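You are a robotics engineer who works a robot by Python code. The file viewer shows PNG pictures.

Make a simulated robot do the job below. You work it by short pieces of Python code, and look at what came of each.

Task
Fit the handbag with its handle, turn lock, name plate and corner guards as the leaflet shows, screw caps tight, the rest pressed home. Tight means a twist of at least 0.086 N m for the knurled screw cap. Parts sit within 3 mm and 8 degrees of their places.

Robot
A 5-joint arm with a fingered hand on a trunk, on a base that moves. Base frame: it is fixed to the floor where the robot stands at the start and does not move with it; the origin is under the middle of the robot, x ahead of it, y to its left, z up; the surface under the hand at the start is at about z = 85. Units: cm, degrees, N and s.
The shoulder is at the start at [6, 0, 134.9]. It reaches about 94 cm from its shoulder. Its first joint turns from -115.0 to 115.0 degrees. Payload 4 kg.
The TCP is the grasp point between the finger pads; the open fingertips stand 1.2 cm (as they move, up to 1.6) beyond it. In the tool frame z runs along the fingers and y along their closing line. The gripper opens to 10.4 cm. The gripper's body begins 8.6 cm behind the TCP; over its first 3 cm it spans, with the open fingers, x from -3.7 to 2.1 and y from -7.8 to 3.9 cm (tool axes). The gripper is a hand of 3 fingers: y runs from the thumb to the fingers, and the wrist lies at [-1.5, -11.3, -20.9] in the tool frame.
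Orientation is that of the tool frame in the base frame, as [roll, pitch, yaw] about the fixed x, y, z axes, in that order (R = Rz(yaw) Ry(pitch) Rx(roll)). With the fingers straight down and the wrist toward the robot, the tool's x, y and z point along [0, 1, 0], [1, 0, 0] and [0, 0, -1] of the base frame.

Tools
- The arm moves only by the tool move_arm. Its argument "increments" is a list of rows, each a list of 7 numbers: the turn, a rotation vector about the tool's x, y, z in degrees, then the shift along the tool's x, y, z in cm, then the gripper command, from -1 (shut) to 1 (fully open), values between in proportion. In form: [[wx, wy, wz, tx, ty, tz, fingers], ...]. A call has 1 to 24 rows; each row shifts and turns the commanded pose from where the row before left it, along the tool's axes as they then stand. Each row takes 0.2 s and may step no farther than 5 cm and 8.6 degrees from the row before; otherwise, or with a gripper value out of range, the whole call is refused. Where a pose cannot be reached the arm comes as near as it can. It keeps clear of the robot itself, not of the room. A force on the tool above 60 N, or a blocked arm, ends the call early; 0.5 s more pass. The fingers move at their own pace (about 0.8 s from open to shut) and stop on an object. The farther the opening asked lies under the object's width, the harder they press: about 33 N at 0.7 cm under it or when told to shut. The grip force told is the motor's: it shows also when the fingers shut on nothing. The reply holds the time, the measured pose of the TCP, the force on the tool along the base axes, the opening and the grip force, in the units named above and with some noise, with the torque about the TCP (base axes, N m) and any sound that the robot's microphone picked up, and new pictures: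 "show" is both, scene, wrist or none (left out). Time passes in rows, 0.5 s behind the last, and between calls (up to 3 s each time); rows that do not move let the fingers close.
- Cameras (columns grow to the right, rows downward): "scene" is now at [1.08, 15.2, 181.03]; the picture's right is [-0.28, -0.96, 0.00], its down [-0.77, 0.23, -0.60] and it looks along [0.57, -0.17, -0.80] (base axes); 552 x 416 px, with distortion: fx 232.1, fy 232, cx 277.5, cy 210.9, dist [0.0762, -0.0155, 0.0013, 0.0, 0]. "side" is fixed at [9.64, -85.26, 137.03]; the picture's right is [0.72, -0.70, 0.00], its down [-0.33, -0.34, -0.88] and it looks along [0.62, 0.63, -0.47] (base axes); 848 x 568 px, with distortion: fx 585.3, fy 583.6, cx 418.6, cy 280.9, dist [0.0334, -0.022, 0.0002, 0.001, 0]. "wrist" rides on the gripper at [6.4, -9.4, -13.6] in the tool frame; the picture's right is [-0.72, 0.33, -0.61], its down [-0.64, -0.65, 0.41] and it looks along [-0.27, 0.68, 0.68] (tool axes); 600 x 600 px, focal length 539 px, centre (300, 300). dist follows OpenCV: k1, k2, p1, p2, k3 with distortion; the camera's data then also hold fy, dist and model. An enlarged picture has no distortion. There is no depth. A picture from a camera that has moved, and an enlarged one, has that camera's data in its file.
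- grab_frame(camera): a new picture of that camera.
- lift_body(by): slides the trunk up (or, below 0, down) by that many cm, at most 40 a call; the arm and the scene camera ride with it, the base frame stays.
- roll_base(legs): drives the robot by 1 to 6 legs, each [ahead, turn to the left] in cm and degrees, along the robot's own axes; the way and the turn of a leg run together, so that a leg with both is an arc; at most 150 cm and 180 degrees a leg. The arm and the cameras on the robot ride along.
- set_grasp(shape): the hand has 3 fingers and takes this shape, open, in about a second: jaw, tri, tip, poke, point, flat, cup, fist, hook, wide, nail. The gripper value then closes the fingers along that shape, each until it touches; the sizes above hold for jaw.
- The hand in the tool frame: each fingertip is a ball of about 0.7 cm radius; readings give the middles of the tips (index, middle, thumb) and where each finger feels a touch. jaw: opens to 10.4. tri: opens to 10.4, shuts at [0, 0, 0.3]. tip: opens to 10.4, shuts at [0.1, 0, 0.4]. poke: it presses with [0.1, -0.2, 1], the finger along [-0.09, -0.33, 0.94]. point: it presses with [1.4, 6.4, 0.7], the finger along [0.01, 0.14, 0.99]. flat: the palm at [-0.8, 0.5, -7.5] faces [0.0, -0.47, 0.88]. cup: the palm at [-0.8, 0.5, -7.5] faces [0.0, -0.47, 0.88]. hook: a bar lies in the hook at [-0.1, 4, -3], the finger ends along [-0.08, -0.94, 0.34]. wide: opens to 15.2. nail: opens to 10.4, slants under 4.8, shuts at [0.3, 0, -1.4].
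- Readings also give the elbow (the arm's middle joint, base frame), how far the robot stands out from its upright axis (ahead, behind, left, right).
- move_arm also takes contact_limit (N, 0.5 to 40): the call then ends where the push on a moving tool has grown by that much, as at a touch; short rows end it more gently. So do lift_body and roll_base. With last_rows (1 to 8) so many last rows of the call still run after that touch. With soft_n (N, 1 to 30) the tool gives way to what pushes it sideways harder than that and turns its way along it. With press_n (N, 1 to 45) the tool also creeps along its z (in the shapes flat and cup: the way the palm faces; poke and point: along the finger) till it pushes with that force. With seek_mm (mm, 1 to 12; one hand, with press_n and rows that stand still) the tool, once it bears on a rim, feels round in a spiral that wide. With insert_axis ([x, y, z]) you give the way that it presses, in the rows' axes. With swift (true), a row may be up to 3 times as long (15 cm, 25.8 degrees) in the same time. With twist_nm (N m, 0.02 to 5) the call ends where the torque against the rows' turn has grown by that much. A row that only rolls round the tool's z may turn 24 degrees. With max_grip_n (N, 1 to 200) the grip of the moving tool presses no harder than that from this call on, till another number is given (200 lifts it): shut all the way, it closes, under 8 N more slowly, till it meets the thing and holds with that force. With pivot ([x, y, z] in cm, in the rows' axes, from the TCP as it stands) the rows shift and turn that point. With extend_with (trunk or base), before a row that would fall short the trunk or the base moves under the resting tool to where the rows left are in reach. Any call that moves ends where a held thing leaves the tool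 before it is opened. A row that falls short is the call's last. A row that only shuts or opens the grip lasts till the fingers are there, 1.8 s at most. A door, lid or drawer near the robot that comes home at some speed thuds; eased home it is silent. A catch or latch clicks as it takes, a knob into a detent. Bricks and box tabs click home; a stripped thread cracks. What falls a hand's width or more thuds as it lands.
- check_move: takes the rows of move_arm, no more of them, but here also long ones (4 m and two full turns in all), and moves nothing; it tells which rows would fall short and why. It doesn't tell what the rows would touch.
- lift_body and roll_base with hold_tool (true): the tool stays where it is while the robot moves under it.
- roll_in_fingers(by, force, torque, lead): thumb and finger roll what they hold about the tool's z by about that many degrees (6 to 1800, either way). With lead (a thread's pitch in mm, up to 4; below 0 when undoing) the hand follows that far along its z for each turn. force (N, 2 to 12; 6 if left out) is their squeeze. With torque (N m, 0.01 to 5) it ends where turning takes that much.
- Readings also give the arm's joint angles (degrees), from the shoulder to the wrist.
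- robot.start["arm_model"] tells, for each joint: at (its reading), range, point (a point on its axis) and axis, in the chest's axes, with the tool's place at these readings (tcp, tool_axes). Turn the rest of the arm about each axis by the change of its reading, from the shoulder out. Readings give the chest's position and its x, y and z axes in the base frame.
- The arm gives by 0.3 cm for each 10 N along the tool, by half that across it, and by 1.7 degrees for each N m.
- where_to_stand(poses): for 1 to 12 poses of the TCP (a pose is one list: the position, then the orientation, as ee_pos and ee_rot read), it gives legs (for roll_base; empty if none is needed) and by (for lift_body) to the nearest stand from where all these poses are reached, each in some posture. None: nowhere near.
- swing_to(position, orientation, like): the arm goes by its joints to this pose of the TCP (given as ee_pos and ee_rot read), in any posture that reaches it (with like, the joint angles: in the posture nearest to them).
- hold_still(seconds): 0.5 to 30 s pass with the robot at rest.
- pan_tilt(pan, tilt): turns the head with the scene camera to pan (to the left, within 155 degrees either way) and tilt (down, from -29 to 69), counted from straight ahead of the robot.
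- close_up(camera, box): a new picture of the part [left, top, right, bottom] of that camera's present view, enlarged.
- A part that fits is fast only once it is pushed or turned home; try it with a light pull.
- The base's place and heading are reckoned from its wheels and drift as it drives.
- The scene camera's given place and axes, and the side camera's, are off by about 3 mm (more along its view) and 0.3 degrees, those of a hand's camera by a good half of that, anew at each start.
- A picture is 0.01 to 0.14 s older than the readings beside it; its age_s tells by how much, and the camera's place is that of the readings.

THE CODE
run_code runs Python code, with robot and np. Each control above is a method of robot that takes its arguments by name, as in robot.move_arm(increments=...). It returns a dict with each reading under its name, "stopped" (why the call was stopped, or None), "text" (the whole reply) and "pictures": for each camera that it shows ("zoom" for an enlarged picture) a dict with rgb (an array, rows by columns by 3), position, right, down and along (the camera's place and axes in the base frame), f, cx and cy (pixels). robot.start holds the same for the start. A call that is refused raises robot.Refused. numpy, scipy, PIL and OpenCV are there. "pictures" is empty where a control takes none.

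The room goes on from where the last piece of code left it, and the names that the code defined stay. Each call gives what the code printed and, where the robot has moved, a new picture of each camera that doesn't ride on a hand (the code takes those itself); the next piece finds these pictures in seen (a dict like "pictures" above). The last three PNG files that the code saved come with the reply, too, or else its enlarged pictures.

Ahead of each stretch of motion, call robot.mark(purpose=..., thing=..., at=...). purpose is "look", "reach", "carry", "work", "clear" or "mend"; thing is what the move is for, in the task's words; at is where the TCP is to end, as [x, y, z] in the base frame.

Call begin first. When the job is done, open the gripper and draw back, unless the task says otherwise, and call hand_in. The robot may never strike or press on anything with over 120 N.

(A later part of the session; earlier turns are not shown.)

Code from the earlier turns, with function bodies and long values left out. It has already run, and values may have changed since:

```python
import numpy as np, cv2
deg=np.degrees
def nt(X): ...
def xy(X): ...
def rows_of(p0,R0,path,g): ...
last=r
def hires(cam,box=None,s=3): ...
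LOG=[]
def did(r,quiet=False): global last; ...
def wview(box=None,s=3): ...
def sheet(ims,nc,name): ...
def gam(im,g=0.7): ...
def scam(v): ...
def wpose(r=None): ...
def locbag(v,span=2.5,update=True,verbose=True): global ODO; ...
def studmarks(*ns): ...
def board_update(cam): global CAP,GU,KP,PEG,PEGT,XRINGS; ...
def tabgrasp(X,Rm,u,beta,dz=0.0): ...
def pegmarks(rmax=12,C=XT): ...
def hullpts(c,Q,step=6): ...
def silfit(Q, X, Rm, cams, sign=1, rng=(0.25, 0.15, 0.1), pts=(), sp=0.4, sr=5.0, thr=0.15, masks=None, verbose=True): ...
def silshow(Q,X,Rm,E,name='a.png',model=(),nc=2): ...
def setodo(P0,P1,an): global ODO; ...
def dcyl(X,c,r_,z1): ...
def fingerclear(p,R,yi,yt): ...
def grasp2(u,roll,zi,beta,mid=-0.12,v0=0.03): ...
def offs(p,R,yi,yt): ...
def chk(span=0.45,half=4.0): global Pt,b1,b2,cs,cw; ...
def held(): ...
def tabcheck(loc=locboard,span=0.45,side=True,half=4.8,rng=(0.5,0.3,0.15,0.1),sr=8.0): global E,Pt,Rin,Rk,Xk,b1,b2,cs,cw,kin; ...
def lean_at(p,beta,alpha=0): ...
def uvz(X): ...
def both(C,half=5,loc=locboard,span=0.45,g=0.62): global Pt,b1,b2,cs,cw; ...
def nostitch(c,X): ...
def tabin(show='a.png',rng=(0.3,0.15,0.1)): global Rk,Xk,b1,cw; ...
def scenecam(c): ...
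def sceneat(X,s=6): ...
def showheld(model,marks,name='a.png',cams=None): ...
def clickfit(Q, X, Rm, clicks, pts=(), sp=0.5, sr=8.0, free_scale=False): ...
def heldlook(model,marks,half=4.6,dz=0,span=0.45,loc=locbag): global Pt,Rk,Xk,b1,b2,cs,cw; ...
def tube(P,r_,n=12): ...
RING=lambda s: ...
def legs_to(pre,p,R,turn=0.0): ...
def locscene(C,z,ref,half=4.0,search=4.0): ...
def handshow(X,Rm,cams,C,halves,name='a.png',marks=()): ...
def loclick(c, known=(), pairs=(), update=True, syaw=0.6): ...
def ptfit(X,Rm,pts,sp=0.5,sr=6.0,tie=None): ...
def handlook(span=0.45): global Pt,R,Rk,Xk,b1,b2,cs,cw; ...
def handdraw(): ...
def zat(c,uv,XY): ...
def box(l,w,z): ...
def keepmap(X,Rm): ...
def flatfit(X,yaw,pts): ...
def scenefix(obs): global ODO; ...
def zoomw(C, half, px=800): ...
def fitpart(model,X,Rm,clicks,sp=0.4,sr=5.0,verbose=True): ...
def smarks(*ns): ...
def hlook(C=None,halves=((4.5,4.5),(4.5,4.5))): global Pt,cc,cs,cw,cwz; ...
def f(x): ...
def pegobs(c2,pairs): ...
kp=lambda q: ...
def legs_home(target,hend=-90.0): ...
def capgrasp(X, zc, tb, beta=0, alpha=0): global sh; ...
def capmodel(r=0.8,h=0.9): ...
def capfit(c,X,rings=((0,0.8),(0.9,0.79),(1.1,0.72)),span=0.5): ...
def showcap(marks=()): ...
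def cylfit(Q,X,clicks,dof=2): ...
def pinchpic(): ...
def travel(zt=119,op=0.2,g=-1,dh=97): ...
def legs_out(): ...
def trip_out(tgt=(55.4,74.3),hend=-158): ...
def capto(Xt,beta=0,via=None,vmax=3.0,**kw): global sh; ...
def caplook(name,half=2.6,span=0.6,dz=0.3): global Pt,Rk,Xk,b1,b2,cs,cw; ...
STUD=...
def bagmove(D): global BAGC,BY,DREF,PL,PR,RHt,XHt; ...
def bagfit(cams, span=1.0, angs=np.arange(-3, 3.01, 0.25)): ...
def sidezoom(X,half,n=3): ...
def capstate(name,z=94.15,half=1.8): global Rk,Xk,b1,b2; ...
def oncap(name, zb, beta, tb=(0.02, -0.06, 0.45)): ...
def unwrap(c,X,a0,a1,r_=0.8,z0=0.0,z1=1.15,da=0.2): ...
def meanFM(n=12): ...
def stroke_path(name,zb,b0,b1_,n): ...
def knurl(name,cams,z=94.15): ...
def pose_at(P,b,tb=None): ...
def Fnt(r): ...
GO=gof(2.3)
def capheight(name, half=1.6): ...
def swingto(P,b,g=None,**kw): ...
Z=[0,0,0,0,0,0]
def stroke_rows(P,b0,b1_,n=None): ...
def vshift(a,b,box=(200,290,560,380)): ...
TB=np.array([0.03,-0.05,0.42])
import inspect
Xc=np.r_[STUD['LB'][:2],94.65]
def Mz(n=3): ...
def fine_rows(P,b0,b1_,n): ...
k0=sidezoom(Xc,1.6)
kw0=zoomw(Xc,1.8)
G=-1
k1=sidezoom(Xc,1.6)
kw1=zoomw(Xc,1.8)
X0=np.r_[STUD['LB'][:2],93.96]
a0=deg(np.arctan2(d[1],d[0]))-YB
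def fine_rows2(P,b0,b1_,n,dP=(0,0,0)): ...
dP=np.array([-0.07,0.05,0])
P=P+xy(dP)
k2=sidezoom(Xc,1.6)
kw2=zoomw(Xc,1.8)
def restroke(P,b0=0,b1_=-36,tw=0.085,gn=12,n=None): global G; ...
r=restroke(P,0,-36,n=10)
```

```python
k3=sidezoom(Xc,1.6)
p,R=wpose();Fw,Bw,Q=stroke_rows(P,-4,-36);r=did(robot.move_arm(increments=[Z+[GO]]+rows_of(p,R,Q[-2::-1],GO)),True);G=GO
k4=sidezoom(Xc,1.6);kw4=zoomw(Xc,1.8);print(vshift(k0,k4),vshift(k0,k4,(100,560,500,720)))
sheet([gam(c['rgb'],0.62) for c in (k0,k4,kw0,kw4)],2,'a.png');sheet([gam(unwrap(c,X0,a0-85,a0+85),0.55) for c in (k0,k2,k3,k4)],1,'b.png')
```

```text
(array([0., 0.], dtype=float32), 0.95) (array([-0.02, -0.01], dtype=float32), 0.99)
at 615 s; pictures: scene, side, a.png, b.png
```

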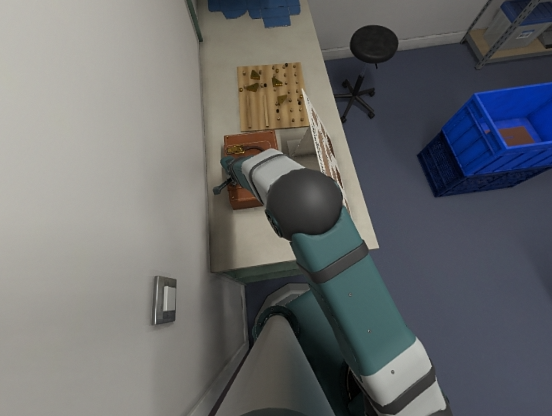

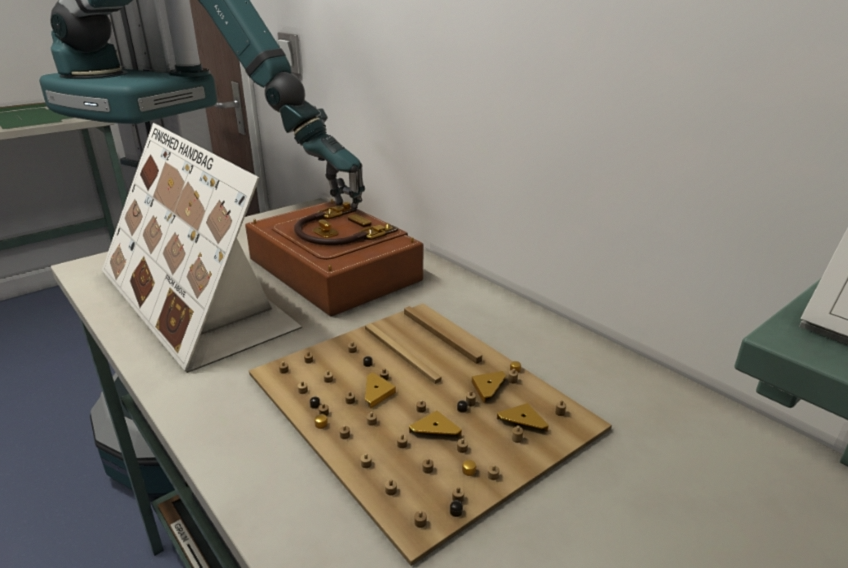

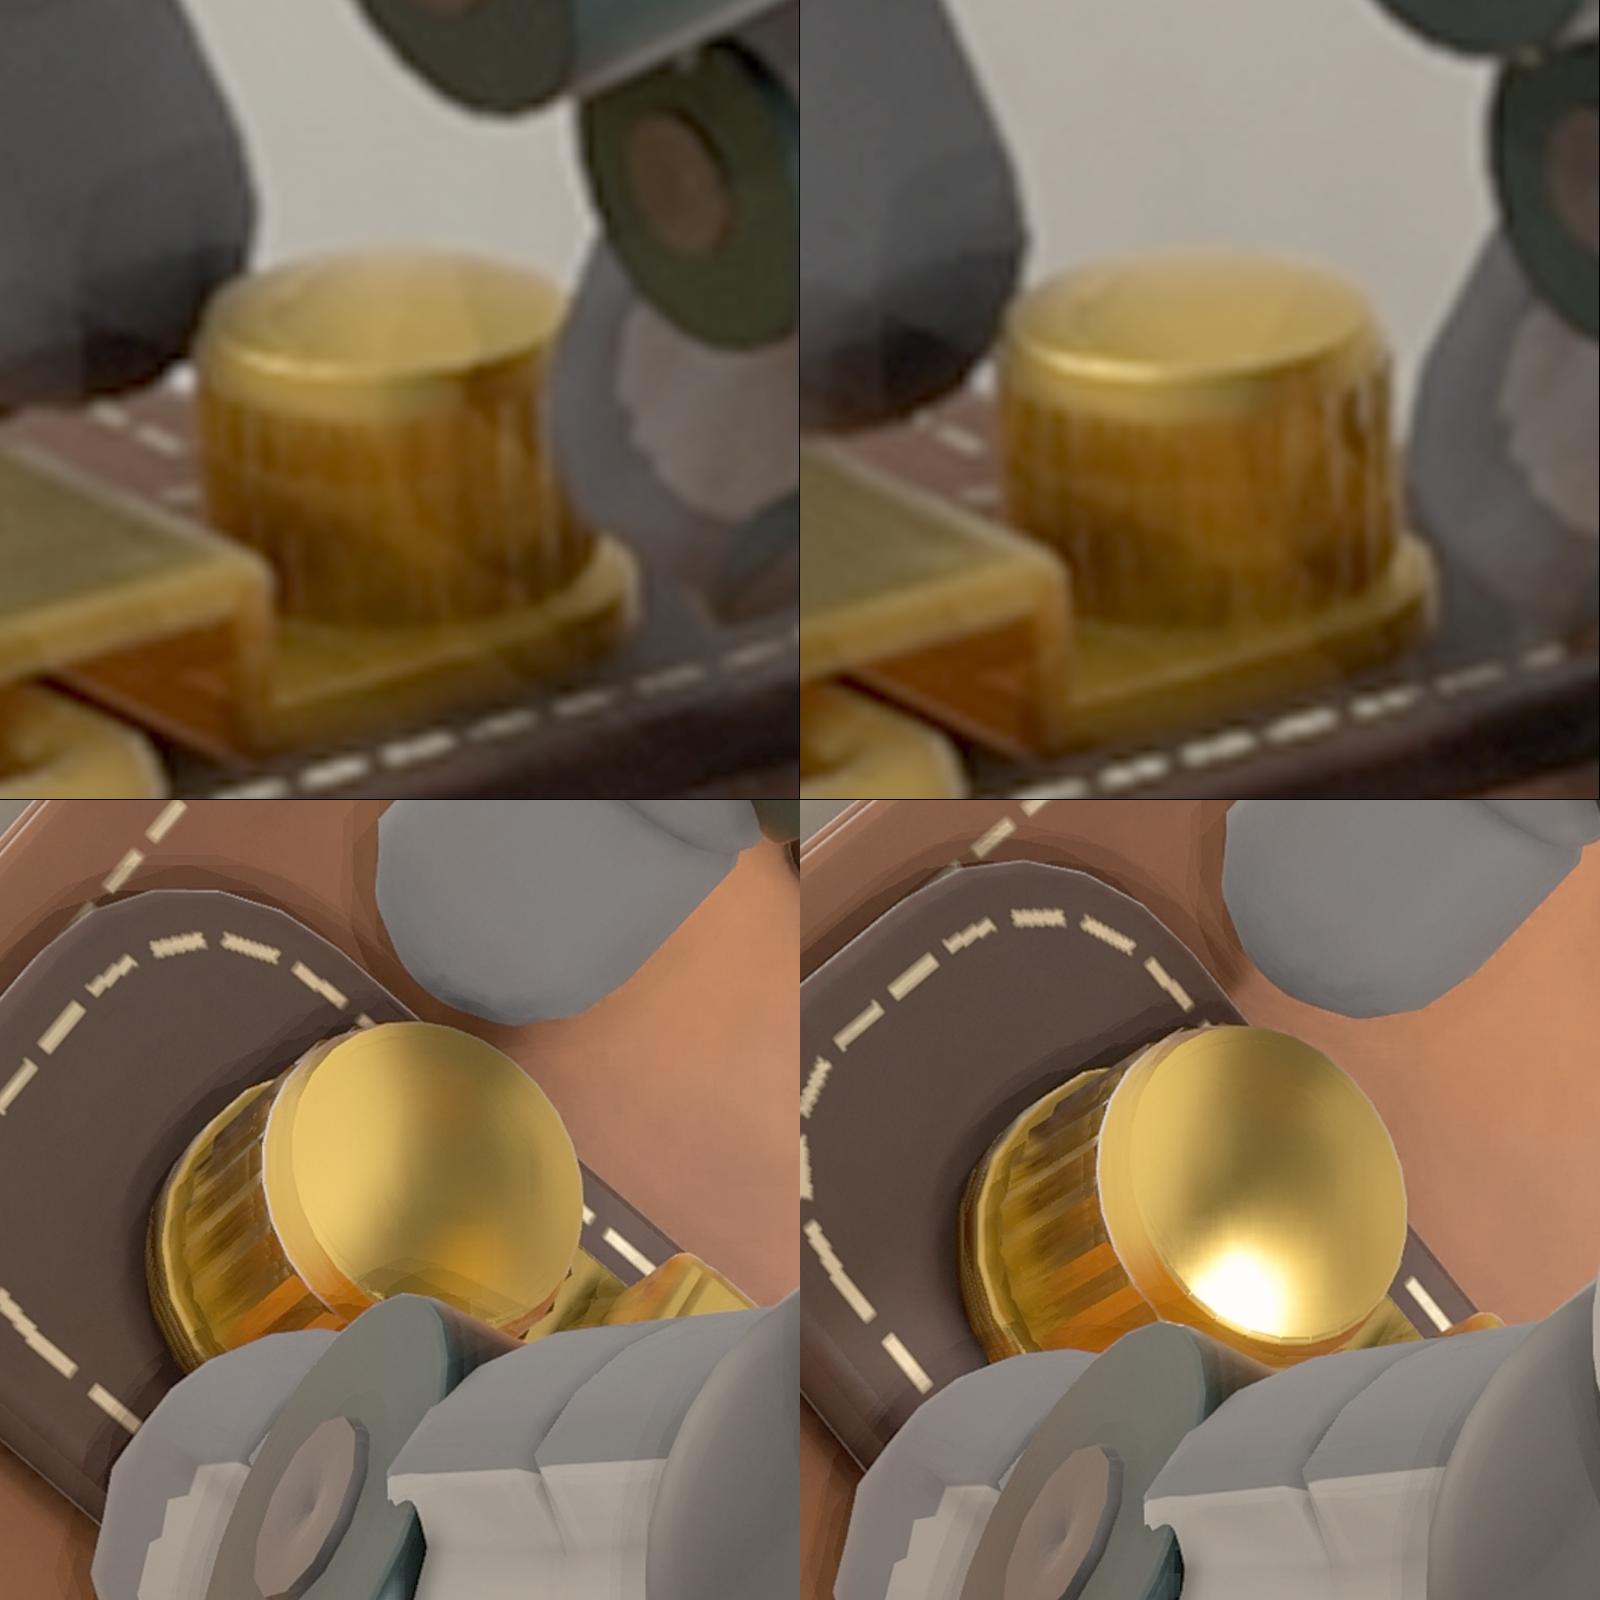

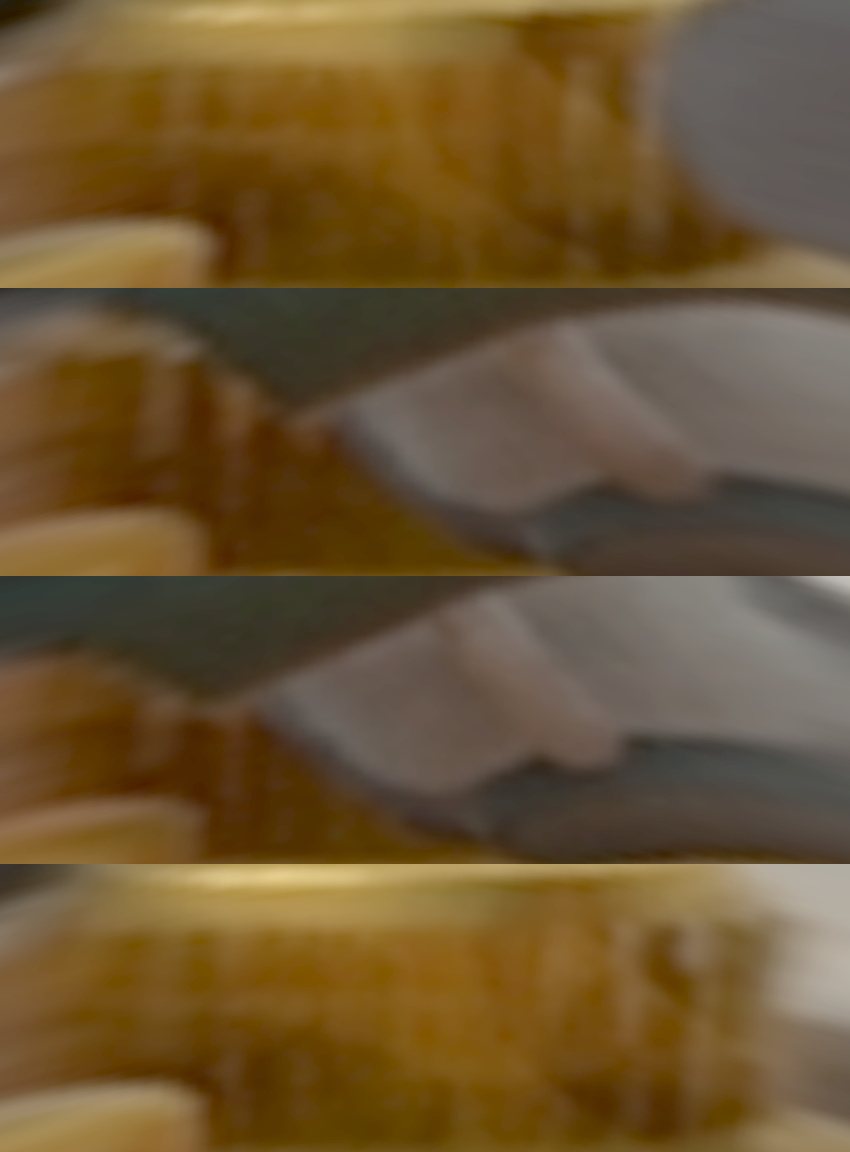

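```python
v=wview();cw,Pt=locbag(v,1.0)
P=np.r_[STUD['LB'][:2],94.85]-(Pt-wpose()[0])+xy([-0.03,0.03,0]);print(nt(P),nt(wpose()[0]+wpose()[1]@TB))
p,R=wpose();q=pose_at(P,-4)
r=did(robot.move_arm(increments=rows_of(p,R,[q[:2]],GO)+[Z+[-1]],max_grip_n=26));G=-1
m0=sidezoom(Xc,1.6);w0=zoomw(Xc,1.8)
r=did(robot.move_arm(increments=fine_rows(P,-4,-9,5),twist_nm=0.09));print(r['stopped'],r.get('heard'));print(Mz(2))
m1=sidezoom(Xc,1.6);w1=zoomw(Xc,1.8)
sheet([gam(c['rgb'],0.62) for c in (m0,m1,w0,w1)],2,'a.png');sheet([gam(unwrap(c,X0,a0-85,a0+85),0.55) for c in (k4,m0,m1)],1,'b.png')
```

```text
locbag n 49 of 105 rms 0.01 shift [ 0.11  0.06 -0.  ] rot [ 0.02 -0.03 -0.03]
[77.69 11.88 94.85] [77.81 11.89 94.85]
t 616.9 pos [82.46, 17.87, 95.17] rot [-179.8, -3.9, 26.4] F [2.8, 1.3, -0.4] M [0.02, -0.01, 0.0] w 1.02 gf 26.0 stop None
  q [-91.1, 55.6, 0.0, 87.3, 0.0, 0.1, 6.5] base [51.48, 75.86, -149.7] chest [51.45, 76.2, 126.03] -149.59 tips [[0.08, 1.09, 0.32], [-0.82, -0.39, -5.25], [0.08, -1.24, 0.32]] {'touch': [[0.03, 0.81, 0.32], None, [0.03, -0.71, 0.29]], "joints allow a turn about the tool's z of": [0.0, 0.0], 'stops so far': 3}
t 618.3 pos [82.53, 17.92, 95.28] rot [-179.8, -8.8, 19.7] F [3.0, 2.7, -0.1] M [0.05, 0.04, 0.05] w 1.01 gf 25.9 stop None
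  q [-90.8, 55.4, 0.0, 88.5, 0.0, -1.6, 14.5] base [51.48, 75.86, -149.7] chest [51.44, 76.2, 126.03] -149.6 tips [[0.08, 1.09, 0.32], [-0.8, -0.36, -5.78], [-0.06, -1.21, 0.1]] {'touch': [[0.02, 0.82, 0.39], None, [-0.1, -0.68, 0.34]], "joints allow a turn about the tool's z of": [0.0, 0.0], 'stops so far': 3}
None None
(array([0.04, 0.  , 0.06]), array([ 3.2,  2.2, -0.1]))
at 619 s; pictures: scene, side, a.png, b.png
```

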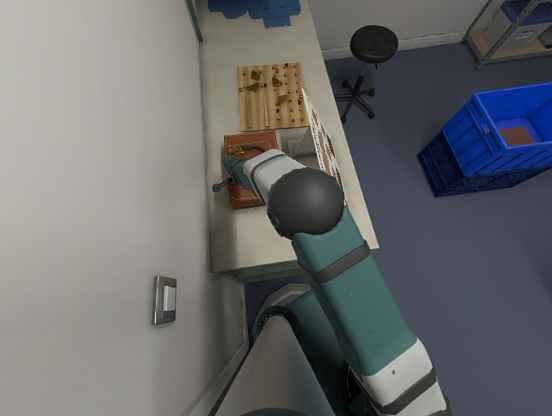

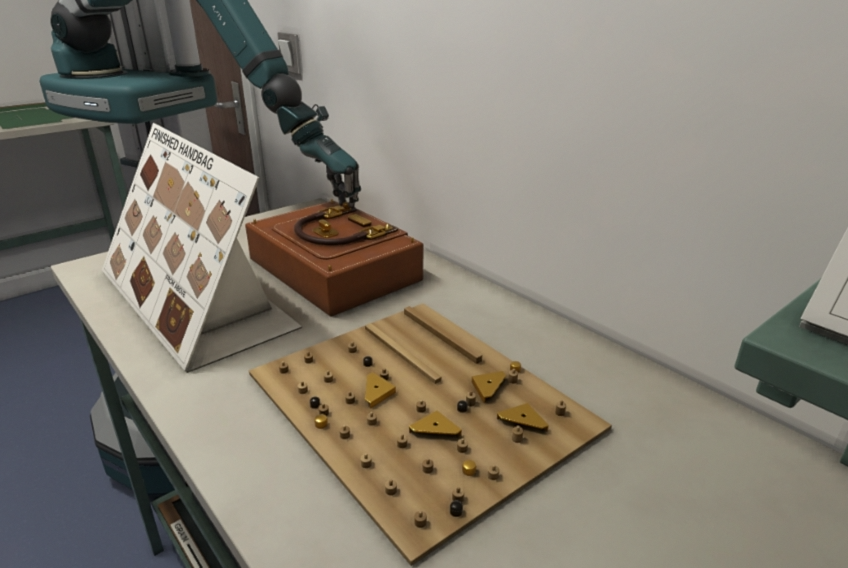

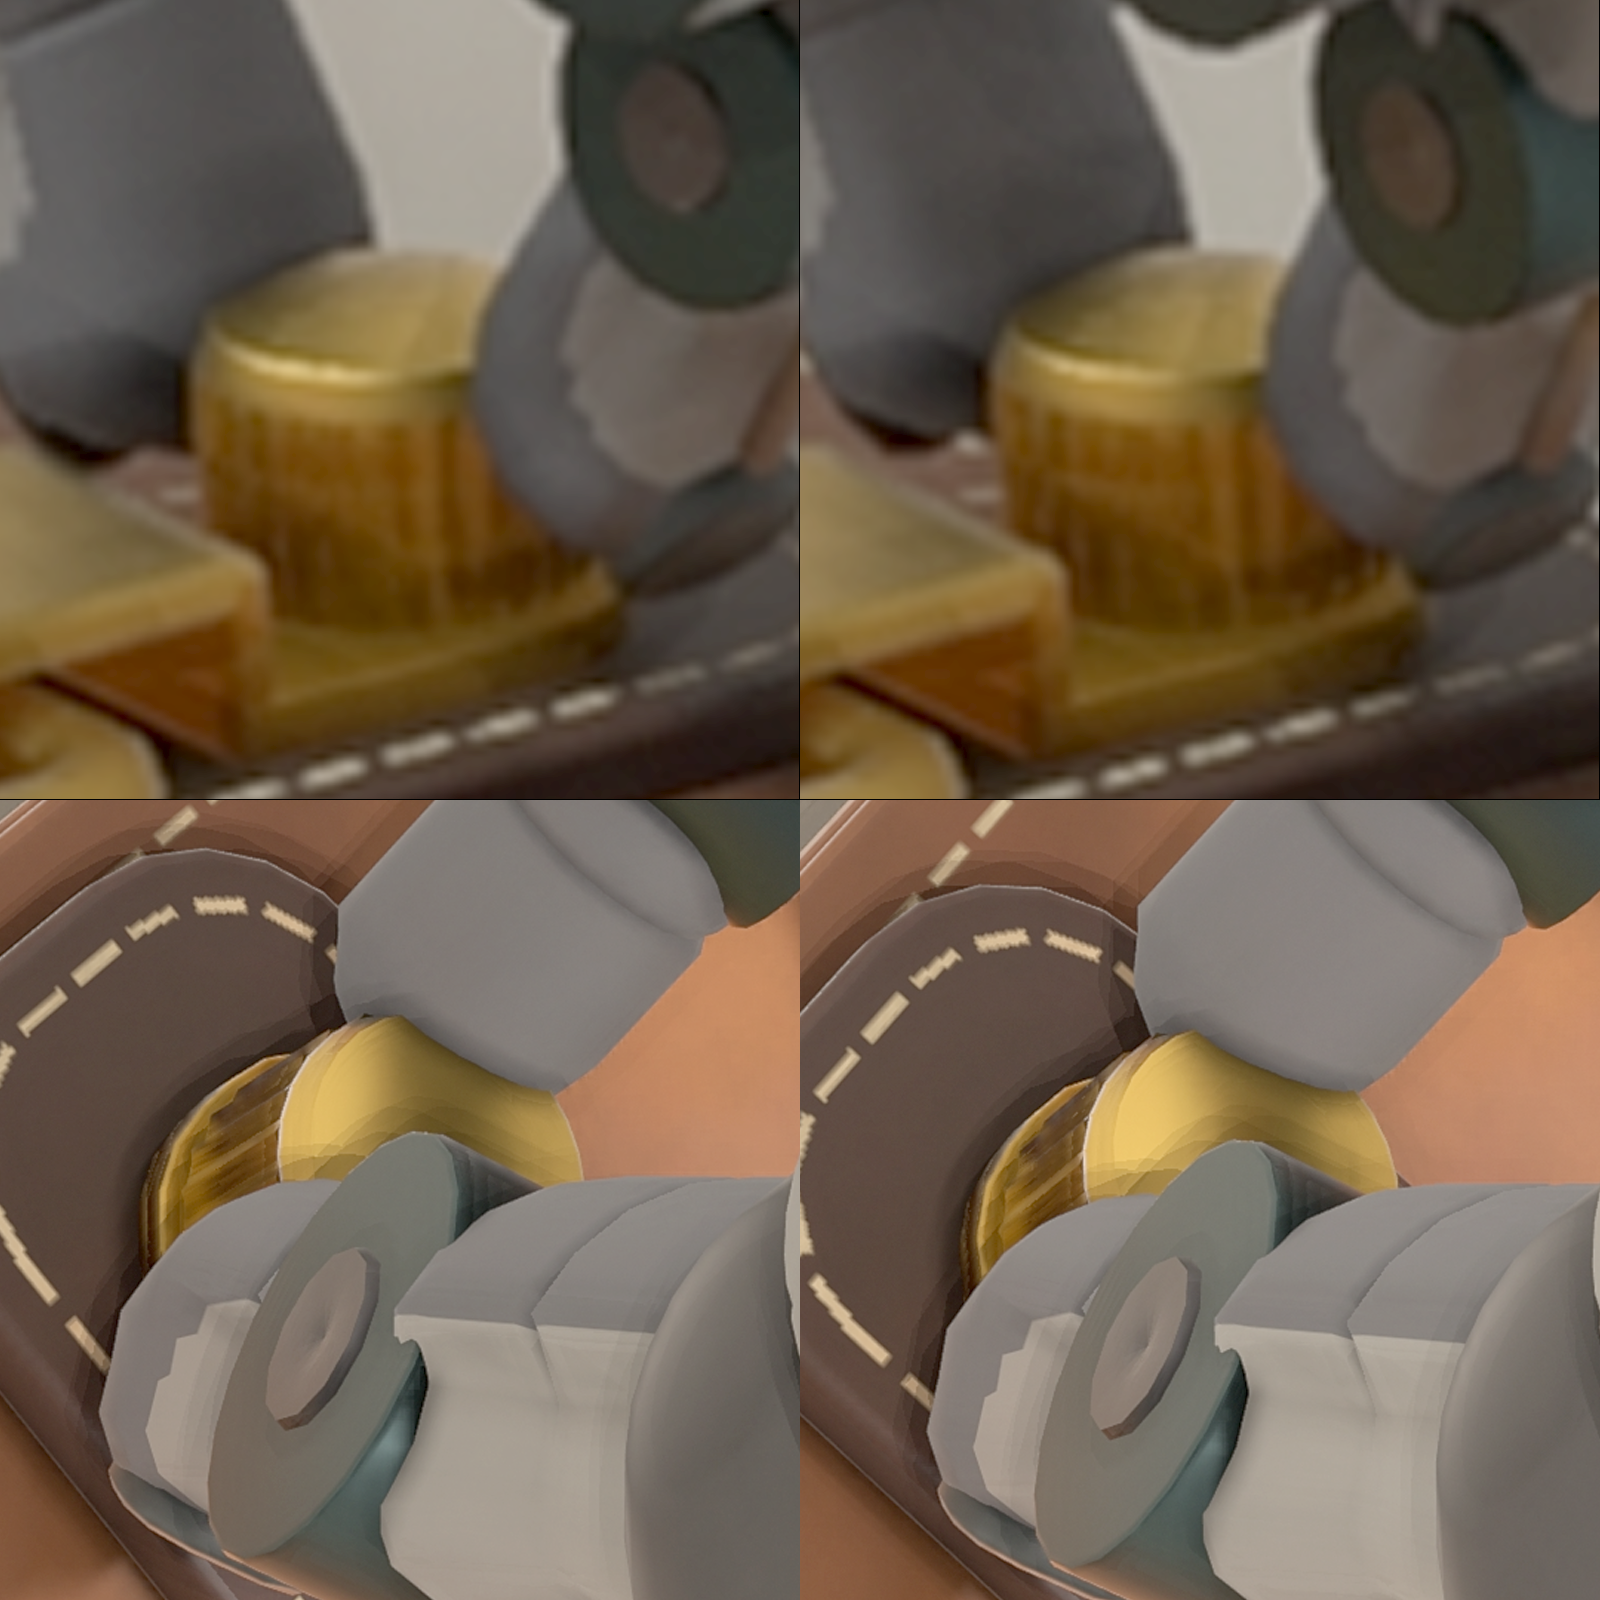

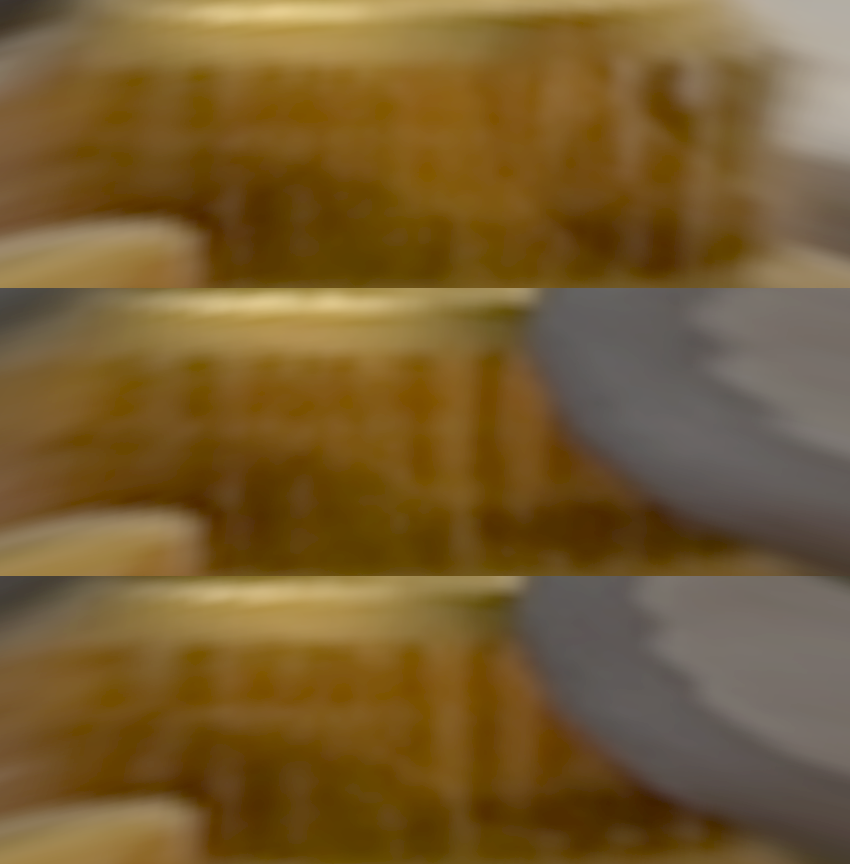

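```python
dP=np.array([0.06,0.05,0]);r=did(robot.move_arm(increments=fine_rows2(P,-9,-18,9,dP),twist_nm=0.06));P=P+xy(dP);print(r['stopped'],r.get('heard'));print(Mz(3))
m2=sidezoom(Xc,1.6);w2=zoomw(Xc,1.8)
sheet([gam(c['rgb'],0.62) for c in (m1,m2,w1,w2)],2,'a.png');sheet([gam(unwrap(c,X0,a0-85,a0+85),0.55) for c in (m0,m1,m2)],1,'b.png')
```

```text
t 621.4 pos [82.56, 17.93, 95.28] rot [179.9, -17.9, 8.5] F [5.5, 1.5, -0.4] M [0.01, -0.02, 0.07] w 1.01 gf 25.0 stop None
  q [-90.3, 55.0, 0.0, 91.9, 0.0, -7.5, 28.1] base [51.48, 75.86, -149.7] chest [51.59, 76.14, 126.11] -149.6 tips [[0.08, 1.09, 0.32], [-0.8, -0.36, -5.78], [0.12, -1.07, 0.17]] {'touch': [[-0.03, 0.73, 0.28], None, [-0.07, -0.7, 0.31]], "joints allow a turn about the tool's z of": [0.0, 0.0], 'stops so far': 3}
None None
(array([0.03, 0.01, 0.06]), array([ 5.7,  0.4, -0. ]))
at 623 s; pictures: scene, side, a.png, b.png
```

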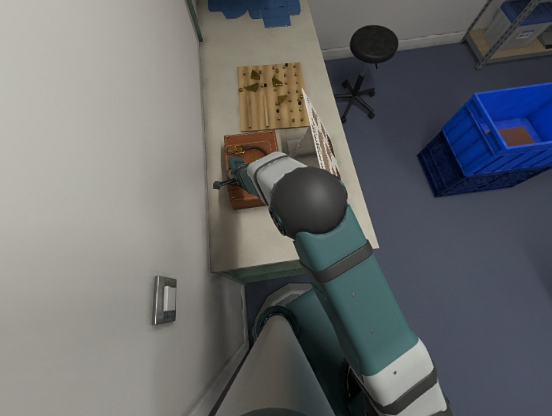

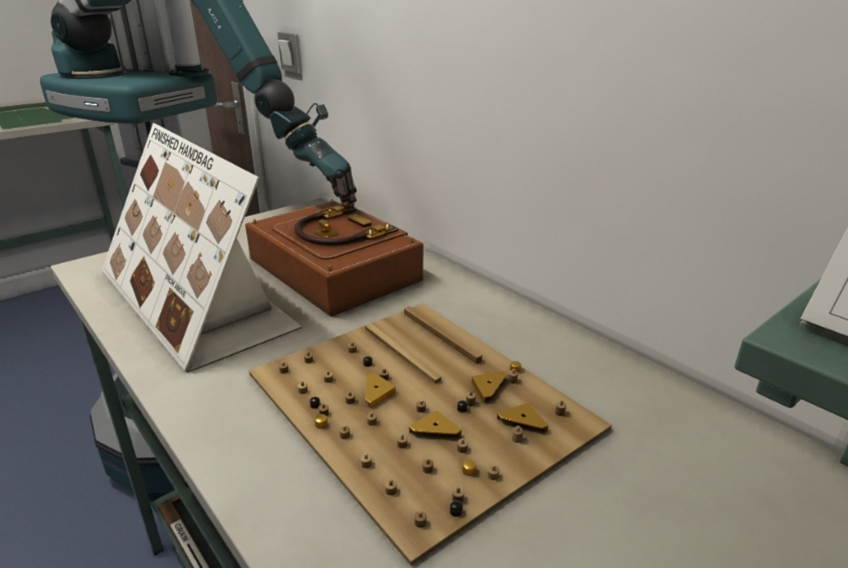

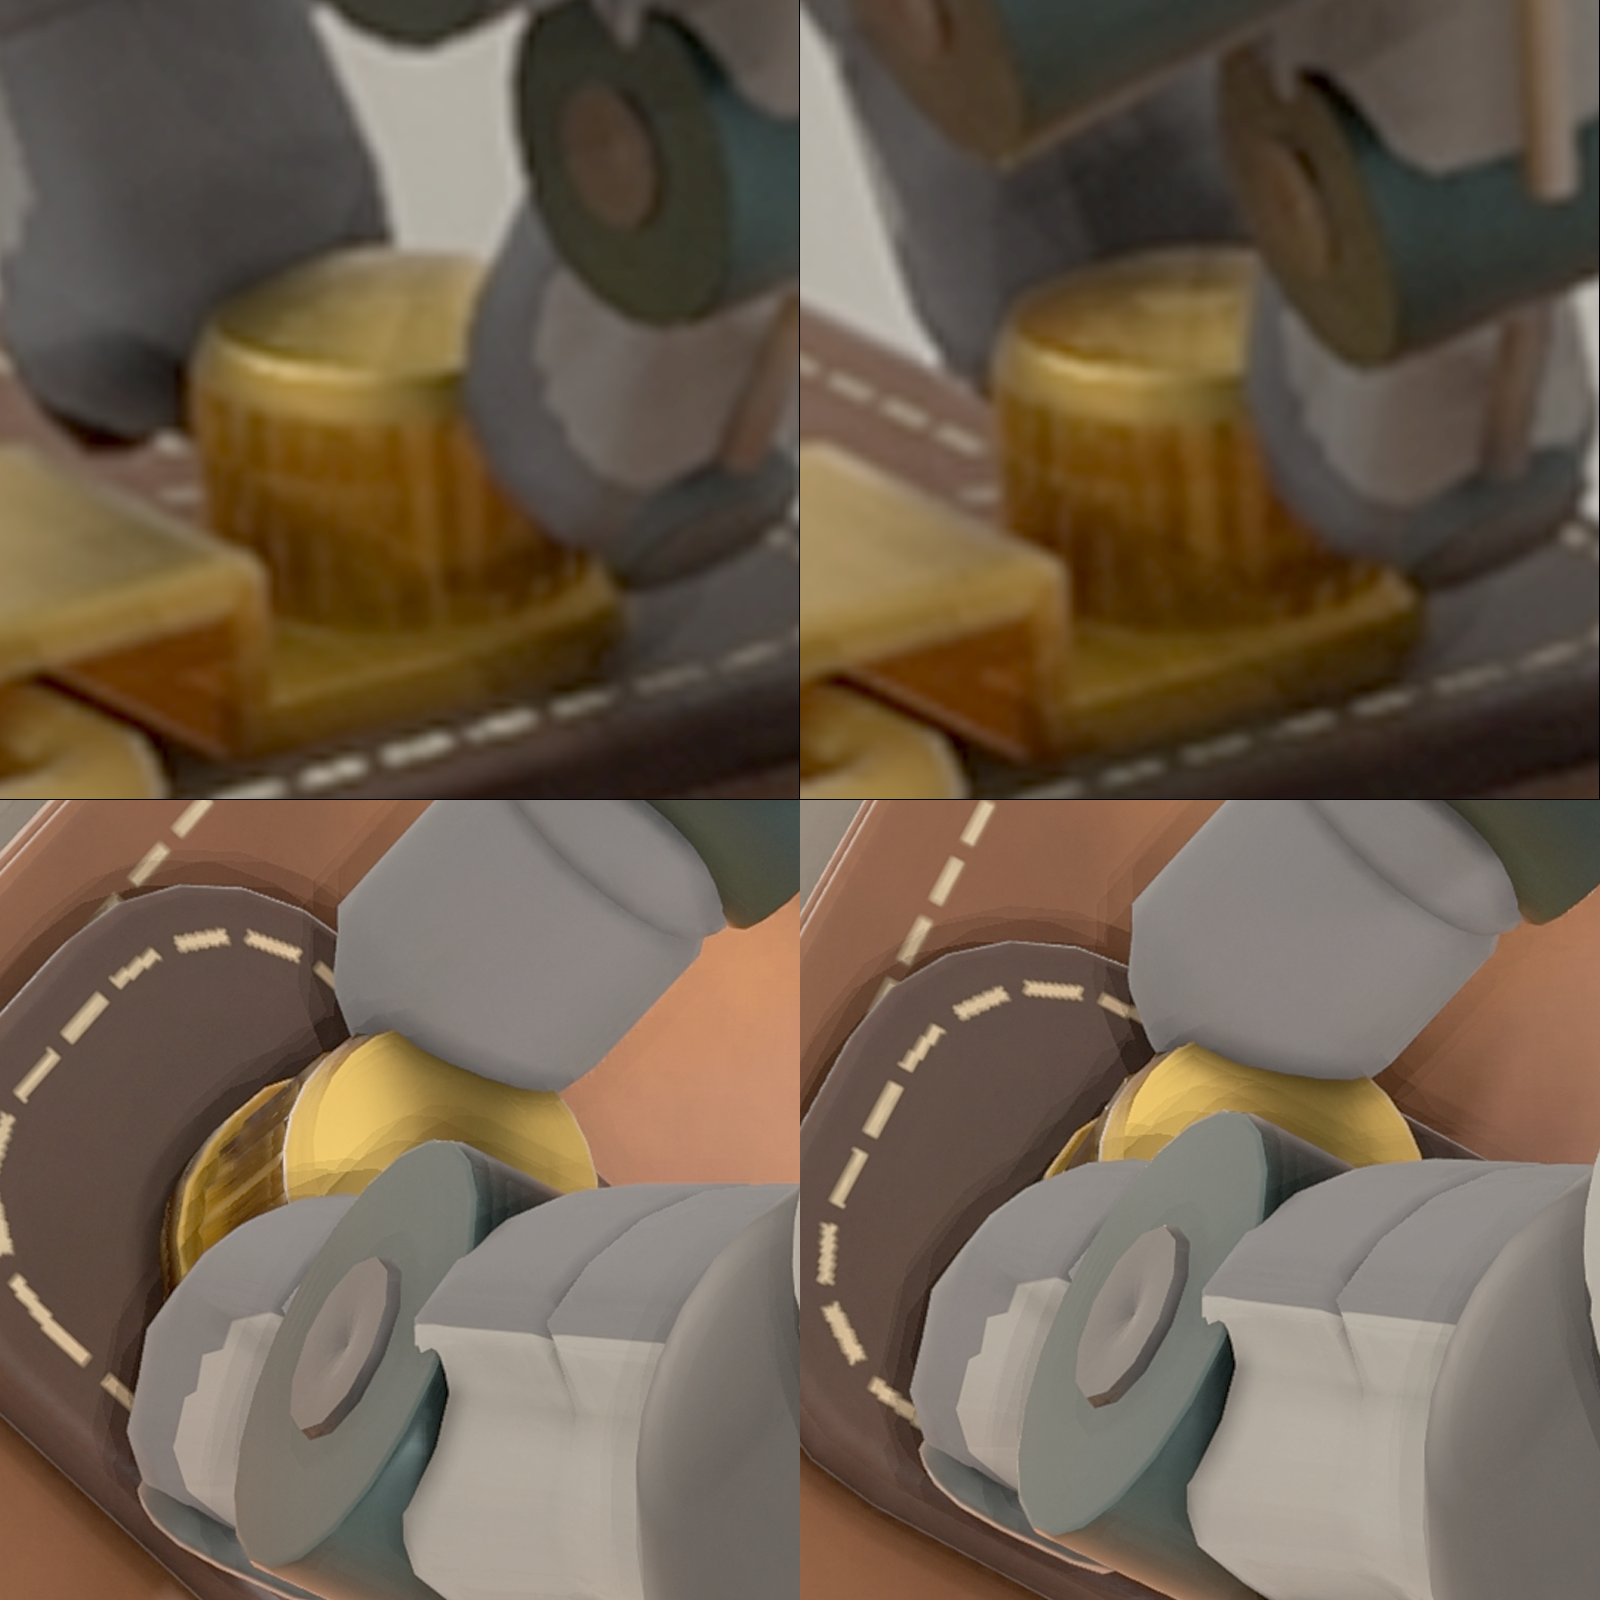

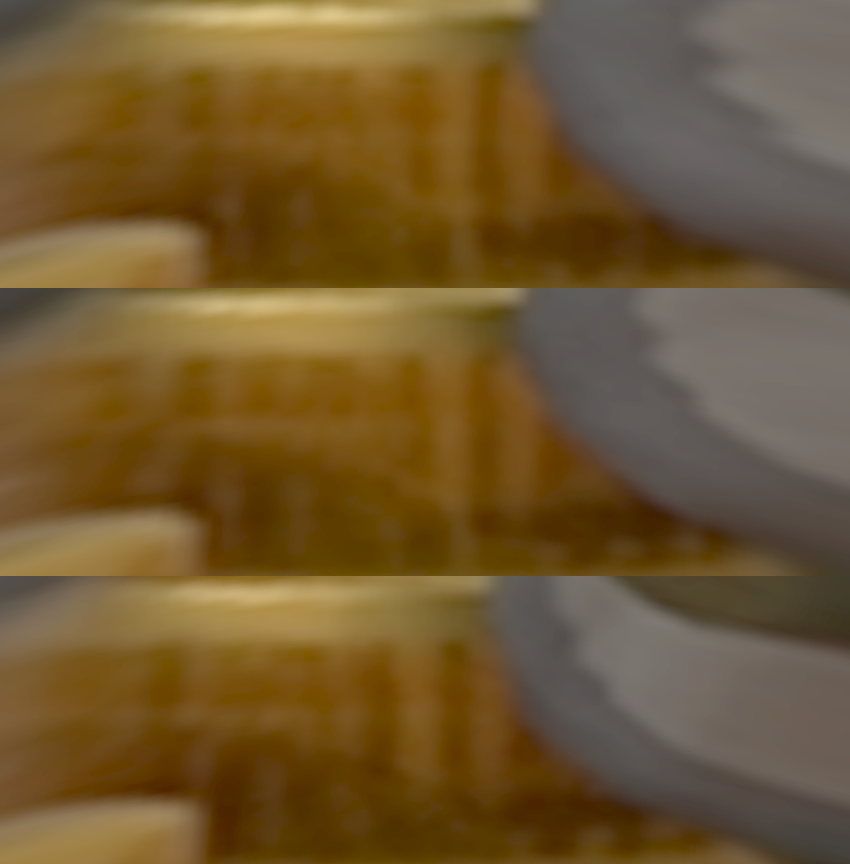

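```python
dP=np.array([0.17,0.01,0]);r=did(robot.move_arm(increments=fine_rows2(P,-18,-28,9,dP),twist_nm=0.06));P=P+xy(dP);print(r['stopped'],r.get('heard'));print(Mz(3))
m3=sidezoom(Xc,1.6);w3=zoomw(Xc,1.8)
sheet([gam(c['rgb'],0.62) for c in (m2,m3,w2,w3)],2,'a.png');sheet([gam(unwrap(c,X0,a0-85,a0+85),0.55) for c in (m1,m2,m3)],1,'b.png')
```

```text
t 624.8 pos [82.65, 17.55, 95.63] rot [179.6, -25.1, 1.3] F [1.2, -2.0, 0.3] M [0.01, -0.01, 0.03] w 0.54 gf 26.0 stop stopped in row 8: the held thing left the tool; the commanded pose is now the measured one
  q [-89.9, 54.9, 0.0, 94.2, 0.0, -13.1, 37.7] base [51.48, 75.86, -149.7] chest [51.41, 76.04, 126.08] -149.62 tips [[0.07, 0.8, 0.32], [-0.85, -0.4, -5.13], [0.78, 0.54, -0.16]] {"joints allow a turn about the tool's z of": [0.0, 0.0], 'stops so far': 3, 'stopped in row 8': 'the held thing left the tool; the commanded pose is now the measured one'}
stopped in row 8: the held thing left the tool; the commanded pose is now the measured one None
(array([-0.03, -0.01,  0.  ]), array([ 0.8, -2.7,  1.2]))
at 626 s; pictures: scene, side, a.png, b.png
```

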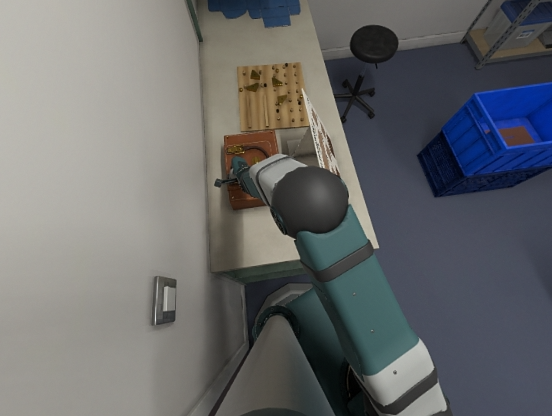

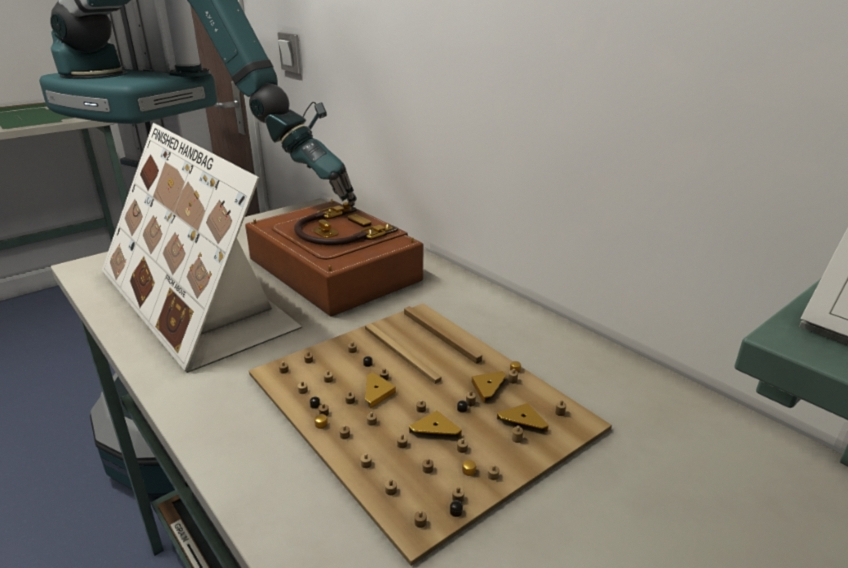

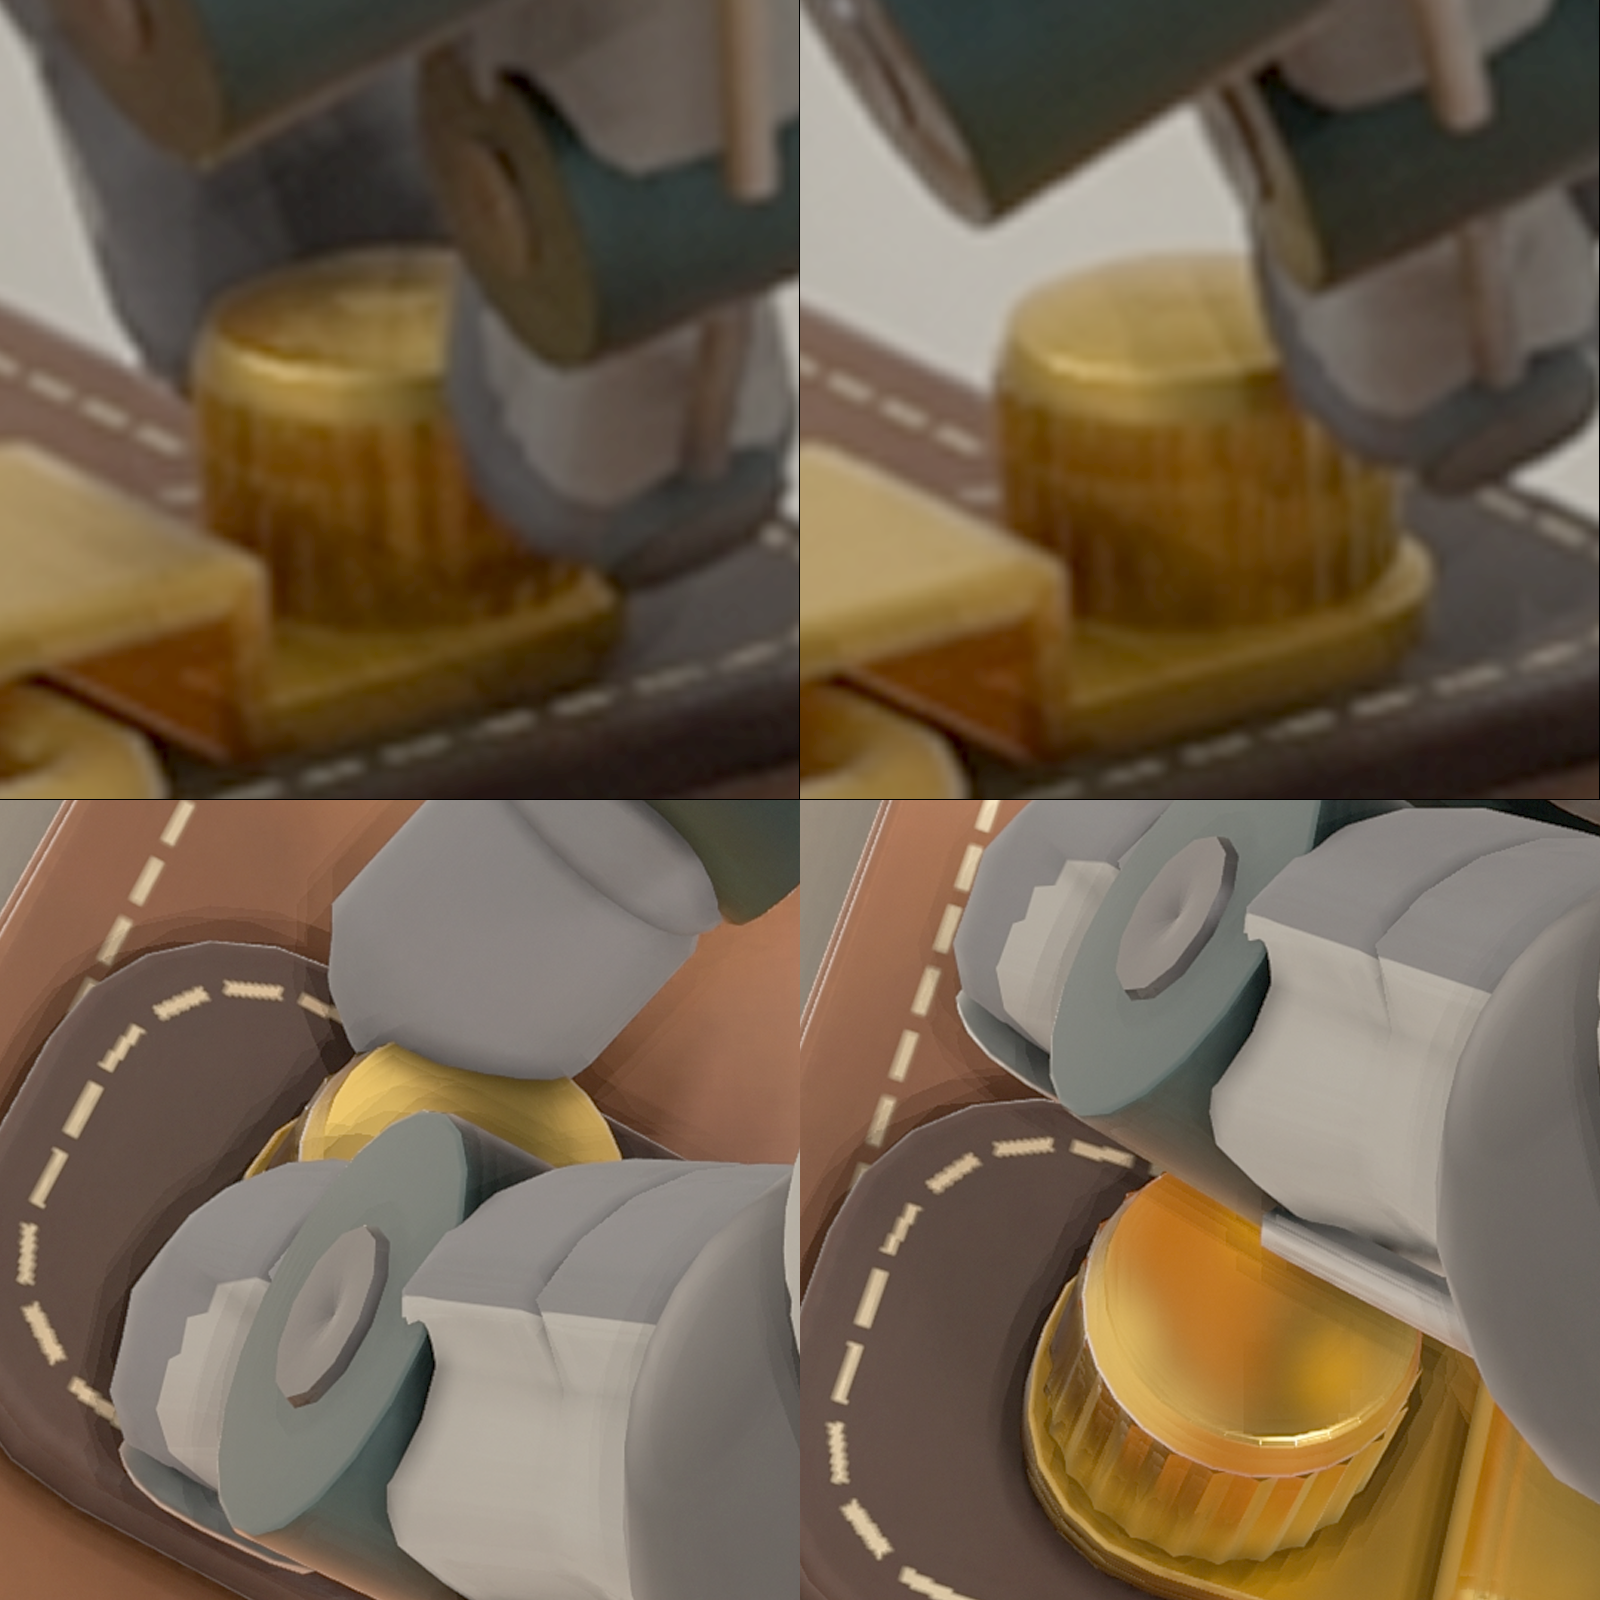

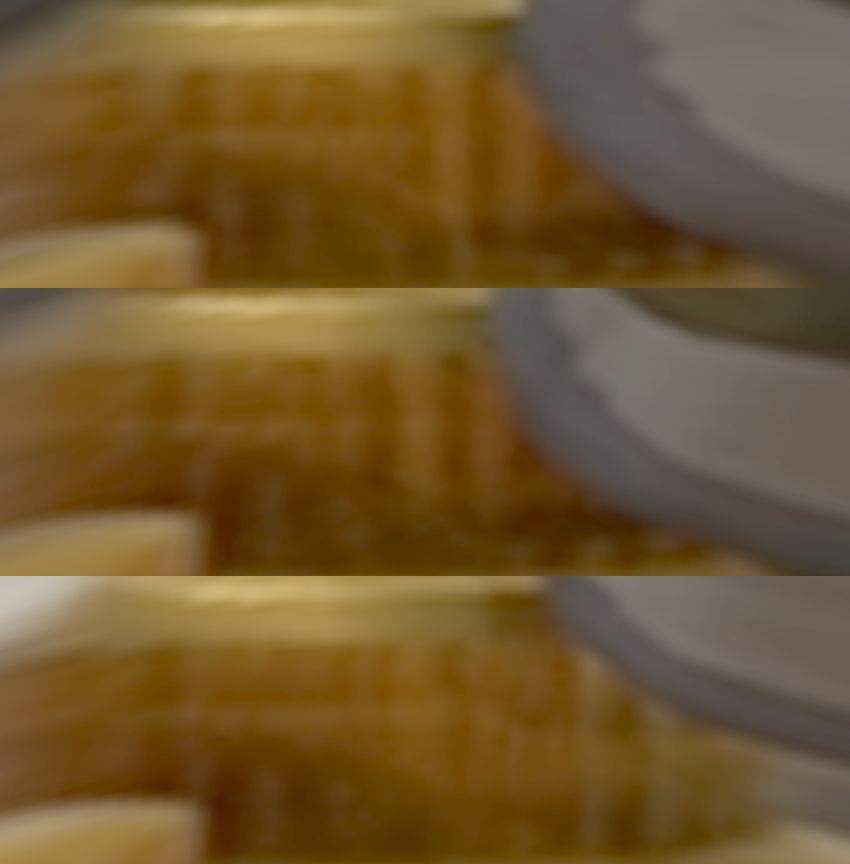

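```python
robot.mark(purpose='mend',thing='knurled screw cap',at=[float(x) for x in last['ee_pos']])
p,R=wpose();Pu=P+[0,0,1.35];Q=[(p+[0,0,0.5],R),(p+[0,0,0.9],R)]+[pose_at(Pu,b)[:2] for b in (-22,-18,-14)]
r=did(robot.move_arm(increments=rows_of(p,R,Q,[-1,GO,GO,GO,GO])+[Z+[GO]],max_grip_n=8));G=GO
v=wview();cw,Pt=locbag(v,1.0);D=bagfit([scam(hires('side',[235,185,440,320],6))],0.5,np.arange(-1.5,1.51,0.25))
capstate('LB',93.96)
```

```text
t 627.8 pos [82.51, 18.0, 96.41] rot [-179.7, -14.2, 12.7] F [0.1, 0.3, 0.1] M [0.02, 0.0, 0.01] w 2.27 gf 0.0 stop None
  q [-90.5, 53.4, 0.0, 91.1, 0.0, -3.6, 22.9] base [51.48, 75.86, -149.7] chest [51.42, 76.08, 126.09] -149.61 tips [[-0.01, 1.88, 0.42], [-0.87, -0.43, -4.67], [0.05, -1.95, 0.3]] {"joints allow a turn about the tool's z of": [0.0, 0.0], 'stops so far': 3}
locbag n 77 of 148 rms 0.014 shift [0.03 0.03 0.05] rot [-0.07 -0.03 -0.49]
bagfit n [307] rms 0.008 centre [-0.01 -0.01  0.  ] LB [-0.01 -0.01 -0.  ] an -0.0
at 628 s; pictures: scene, side, a.png
```

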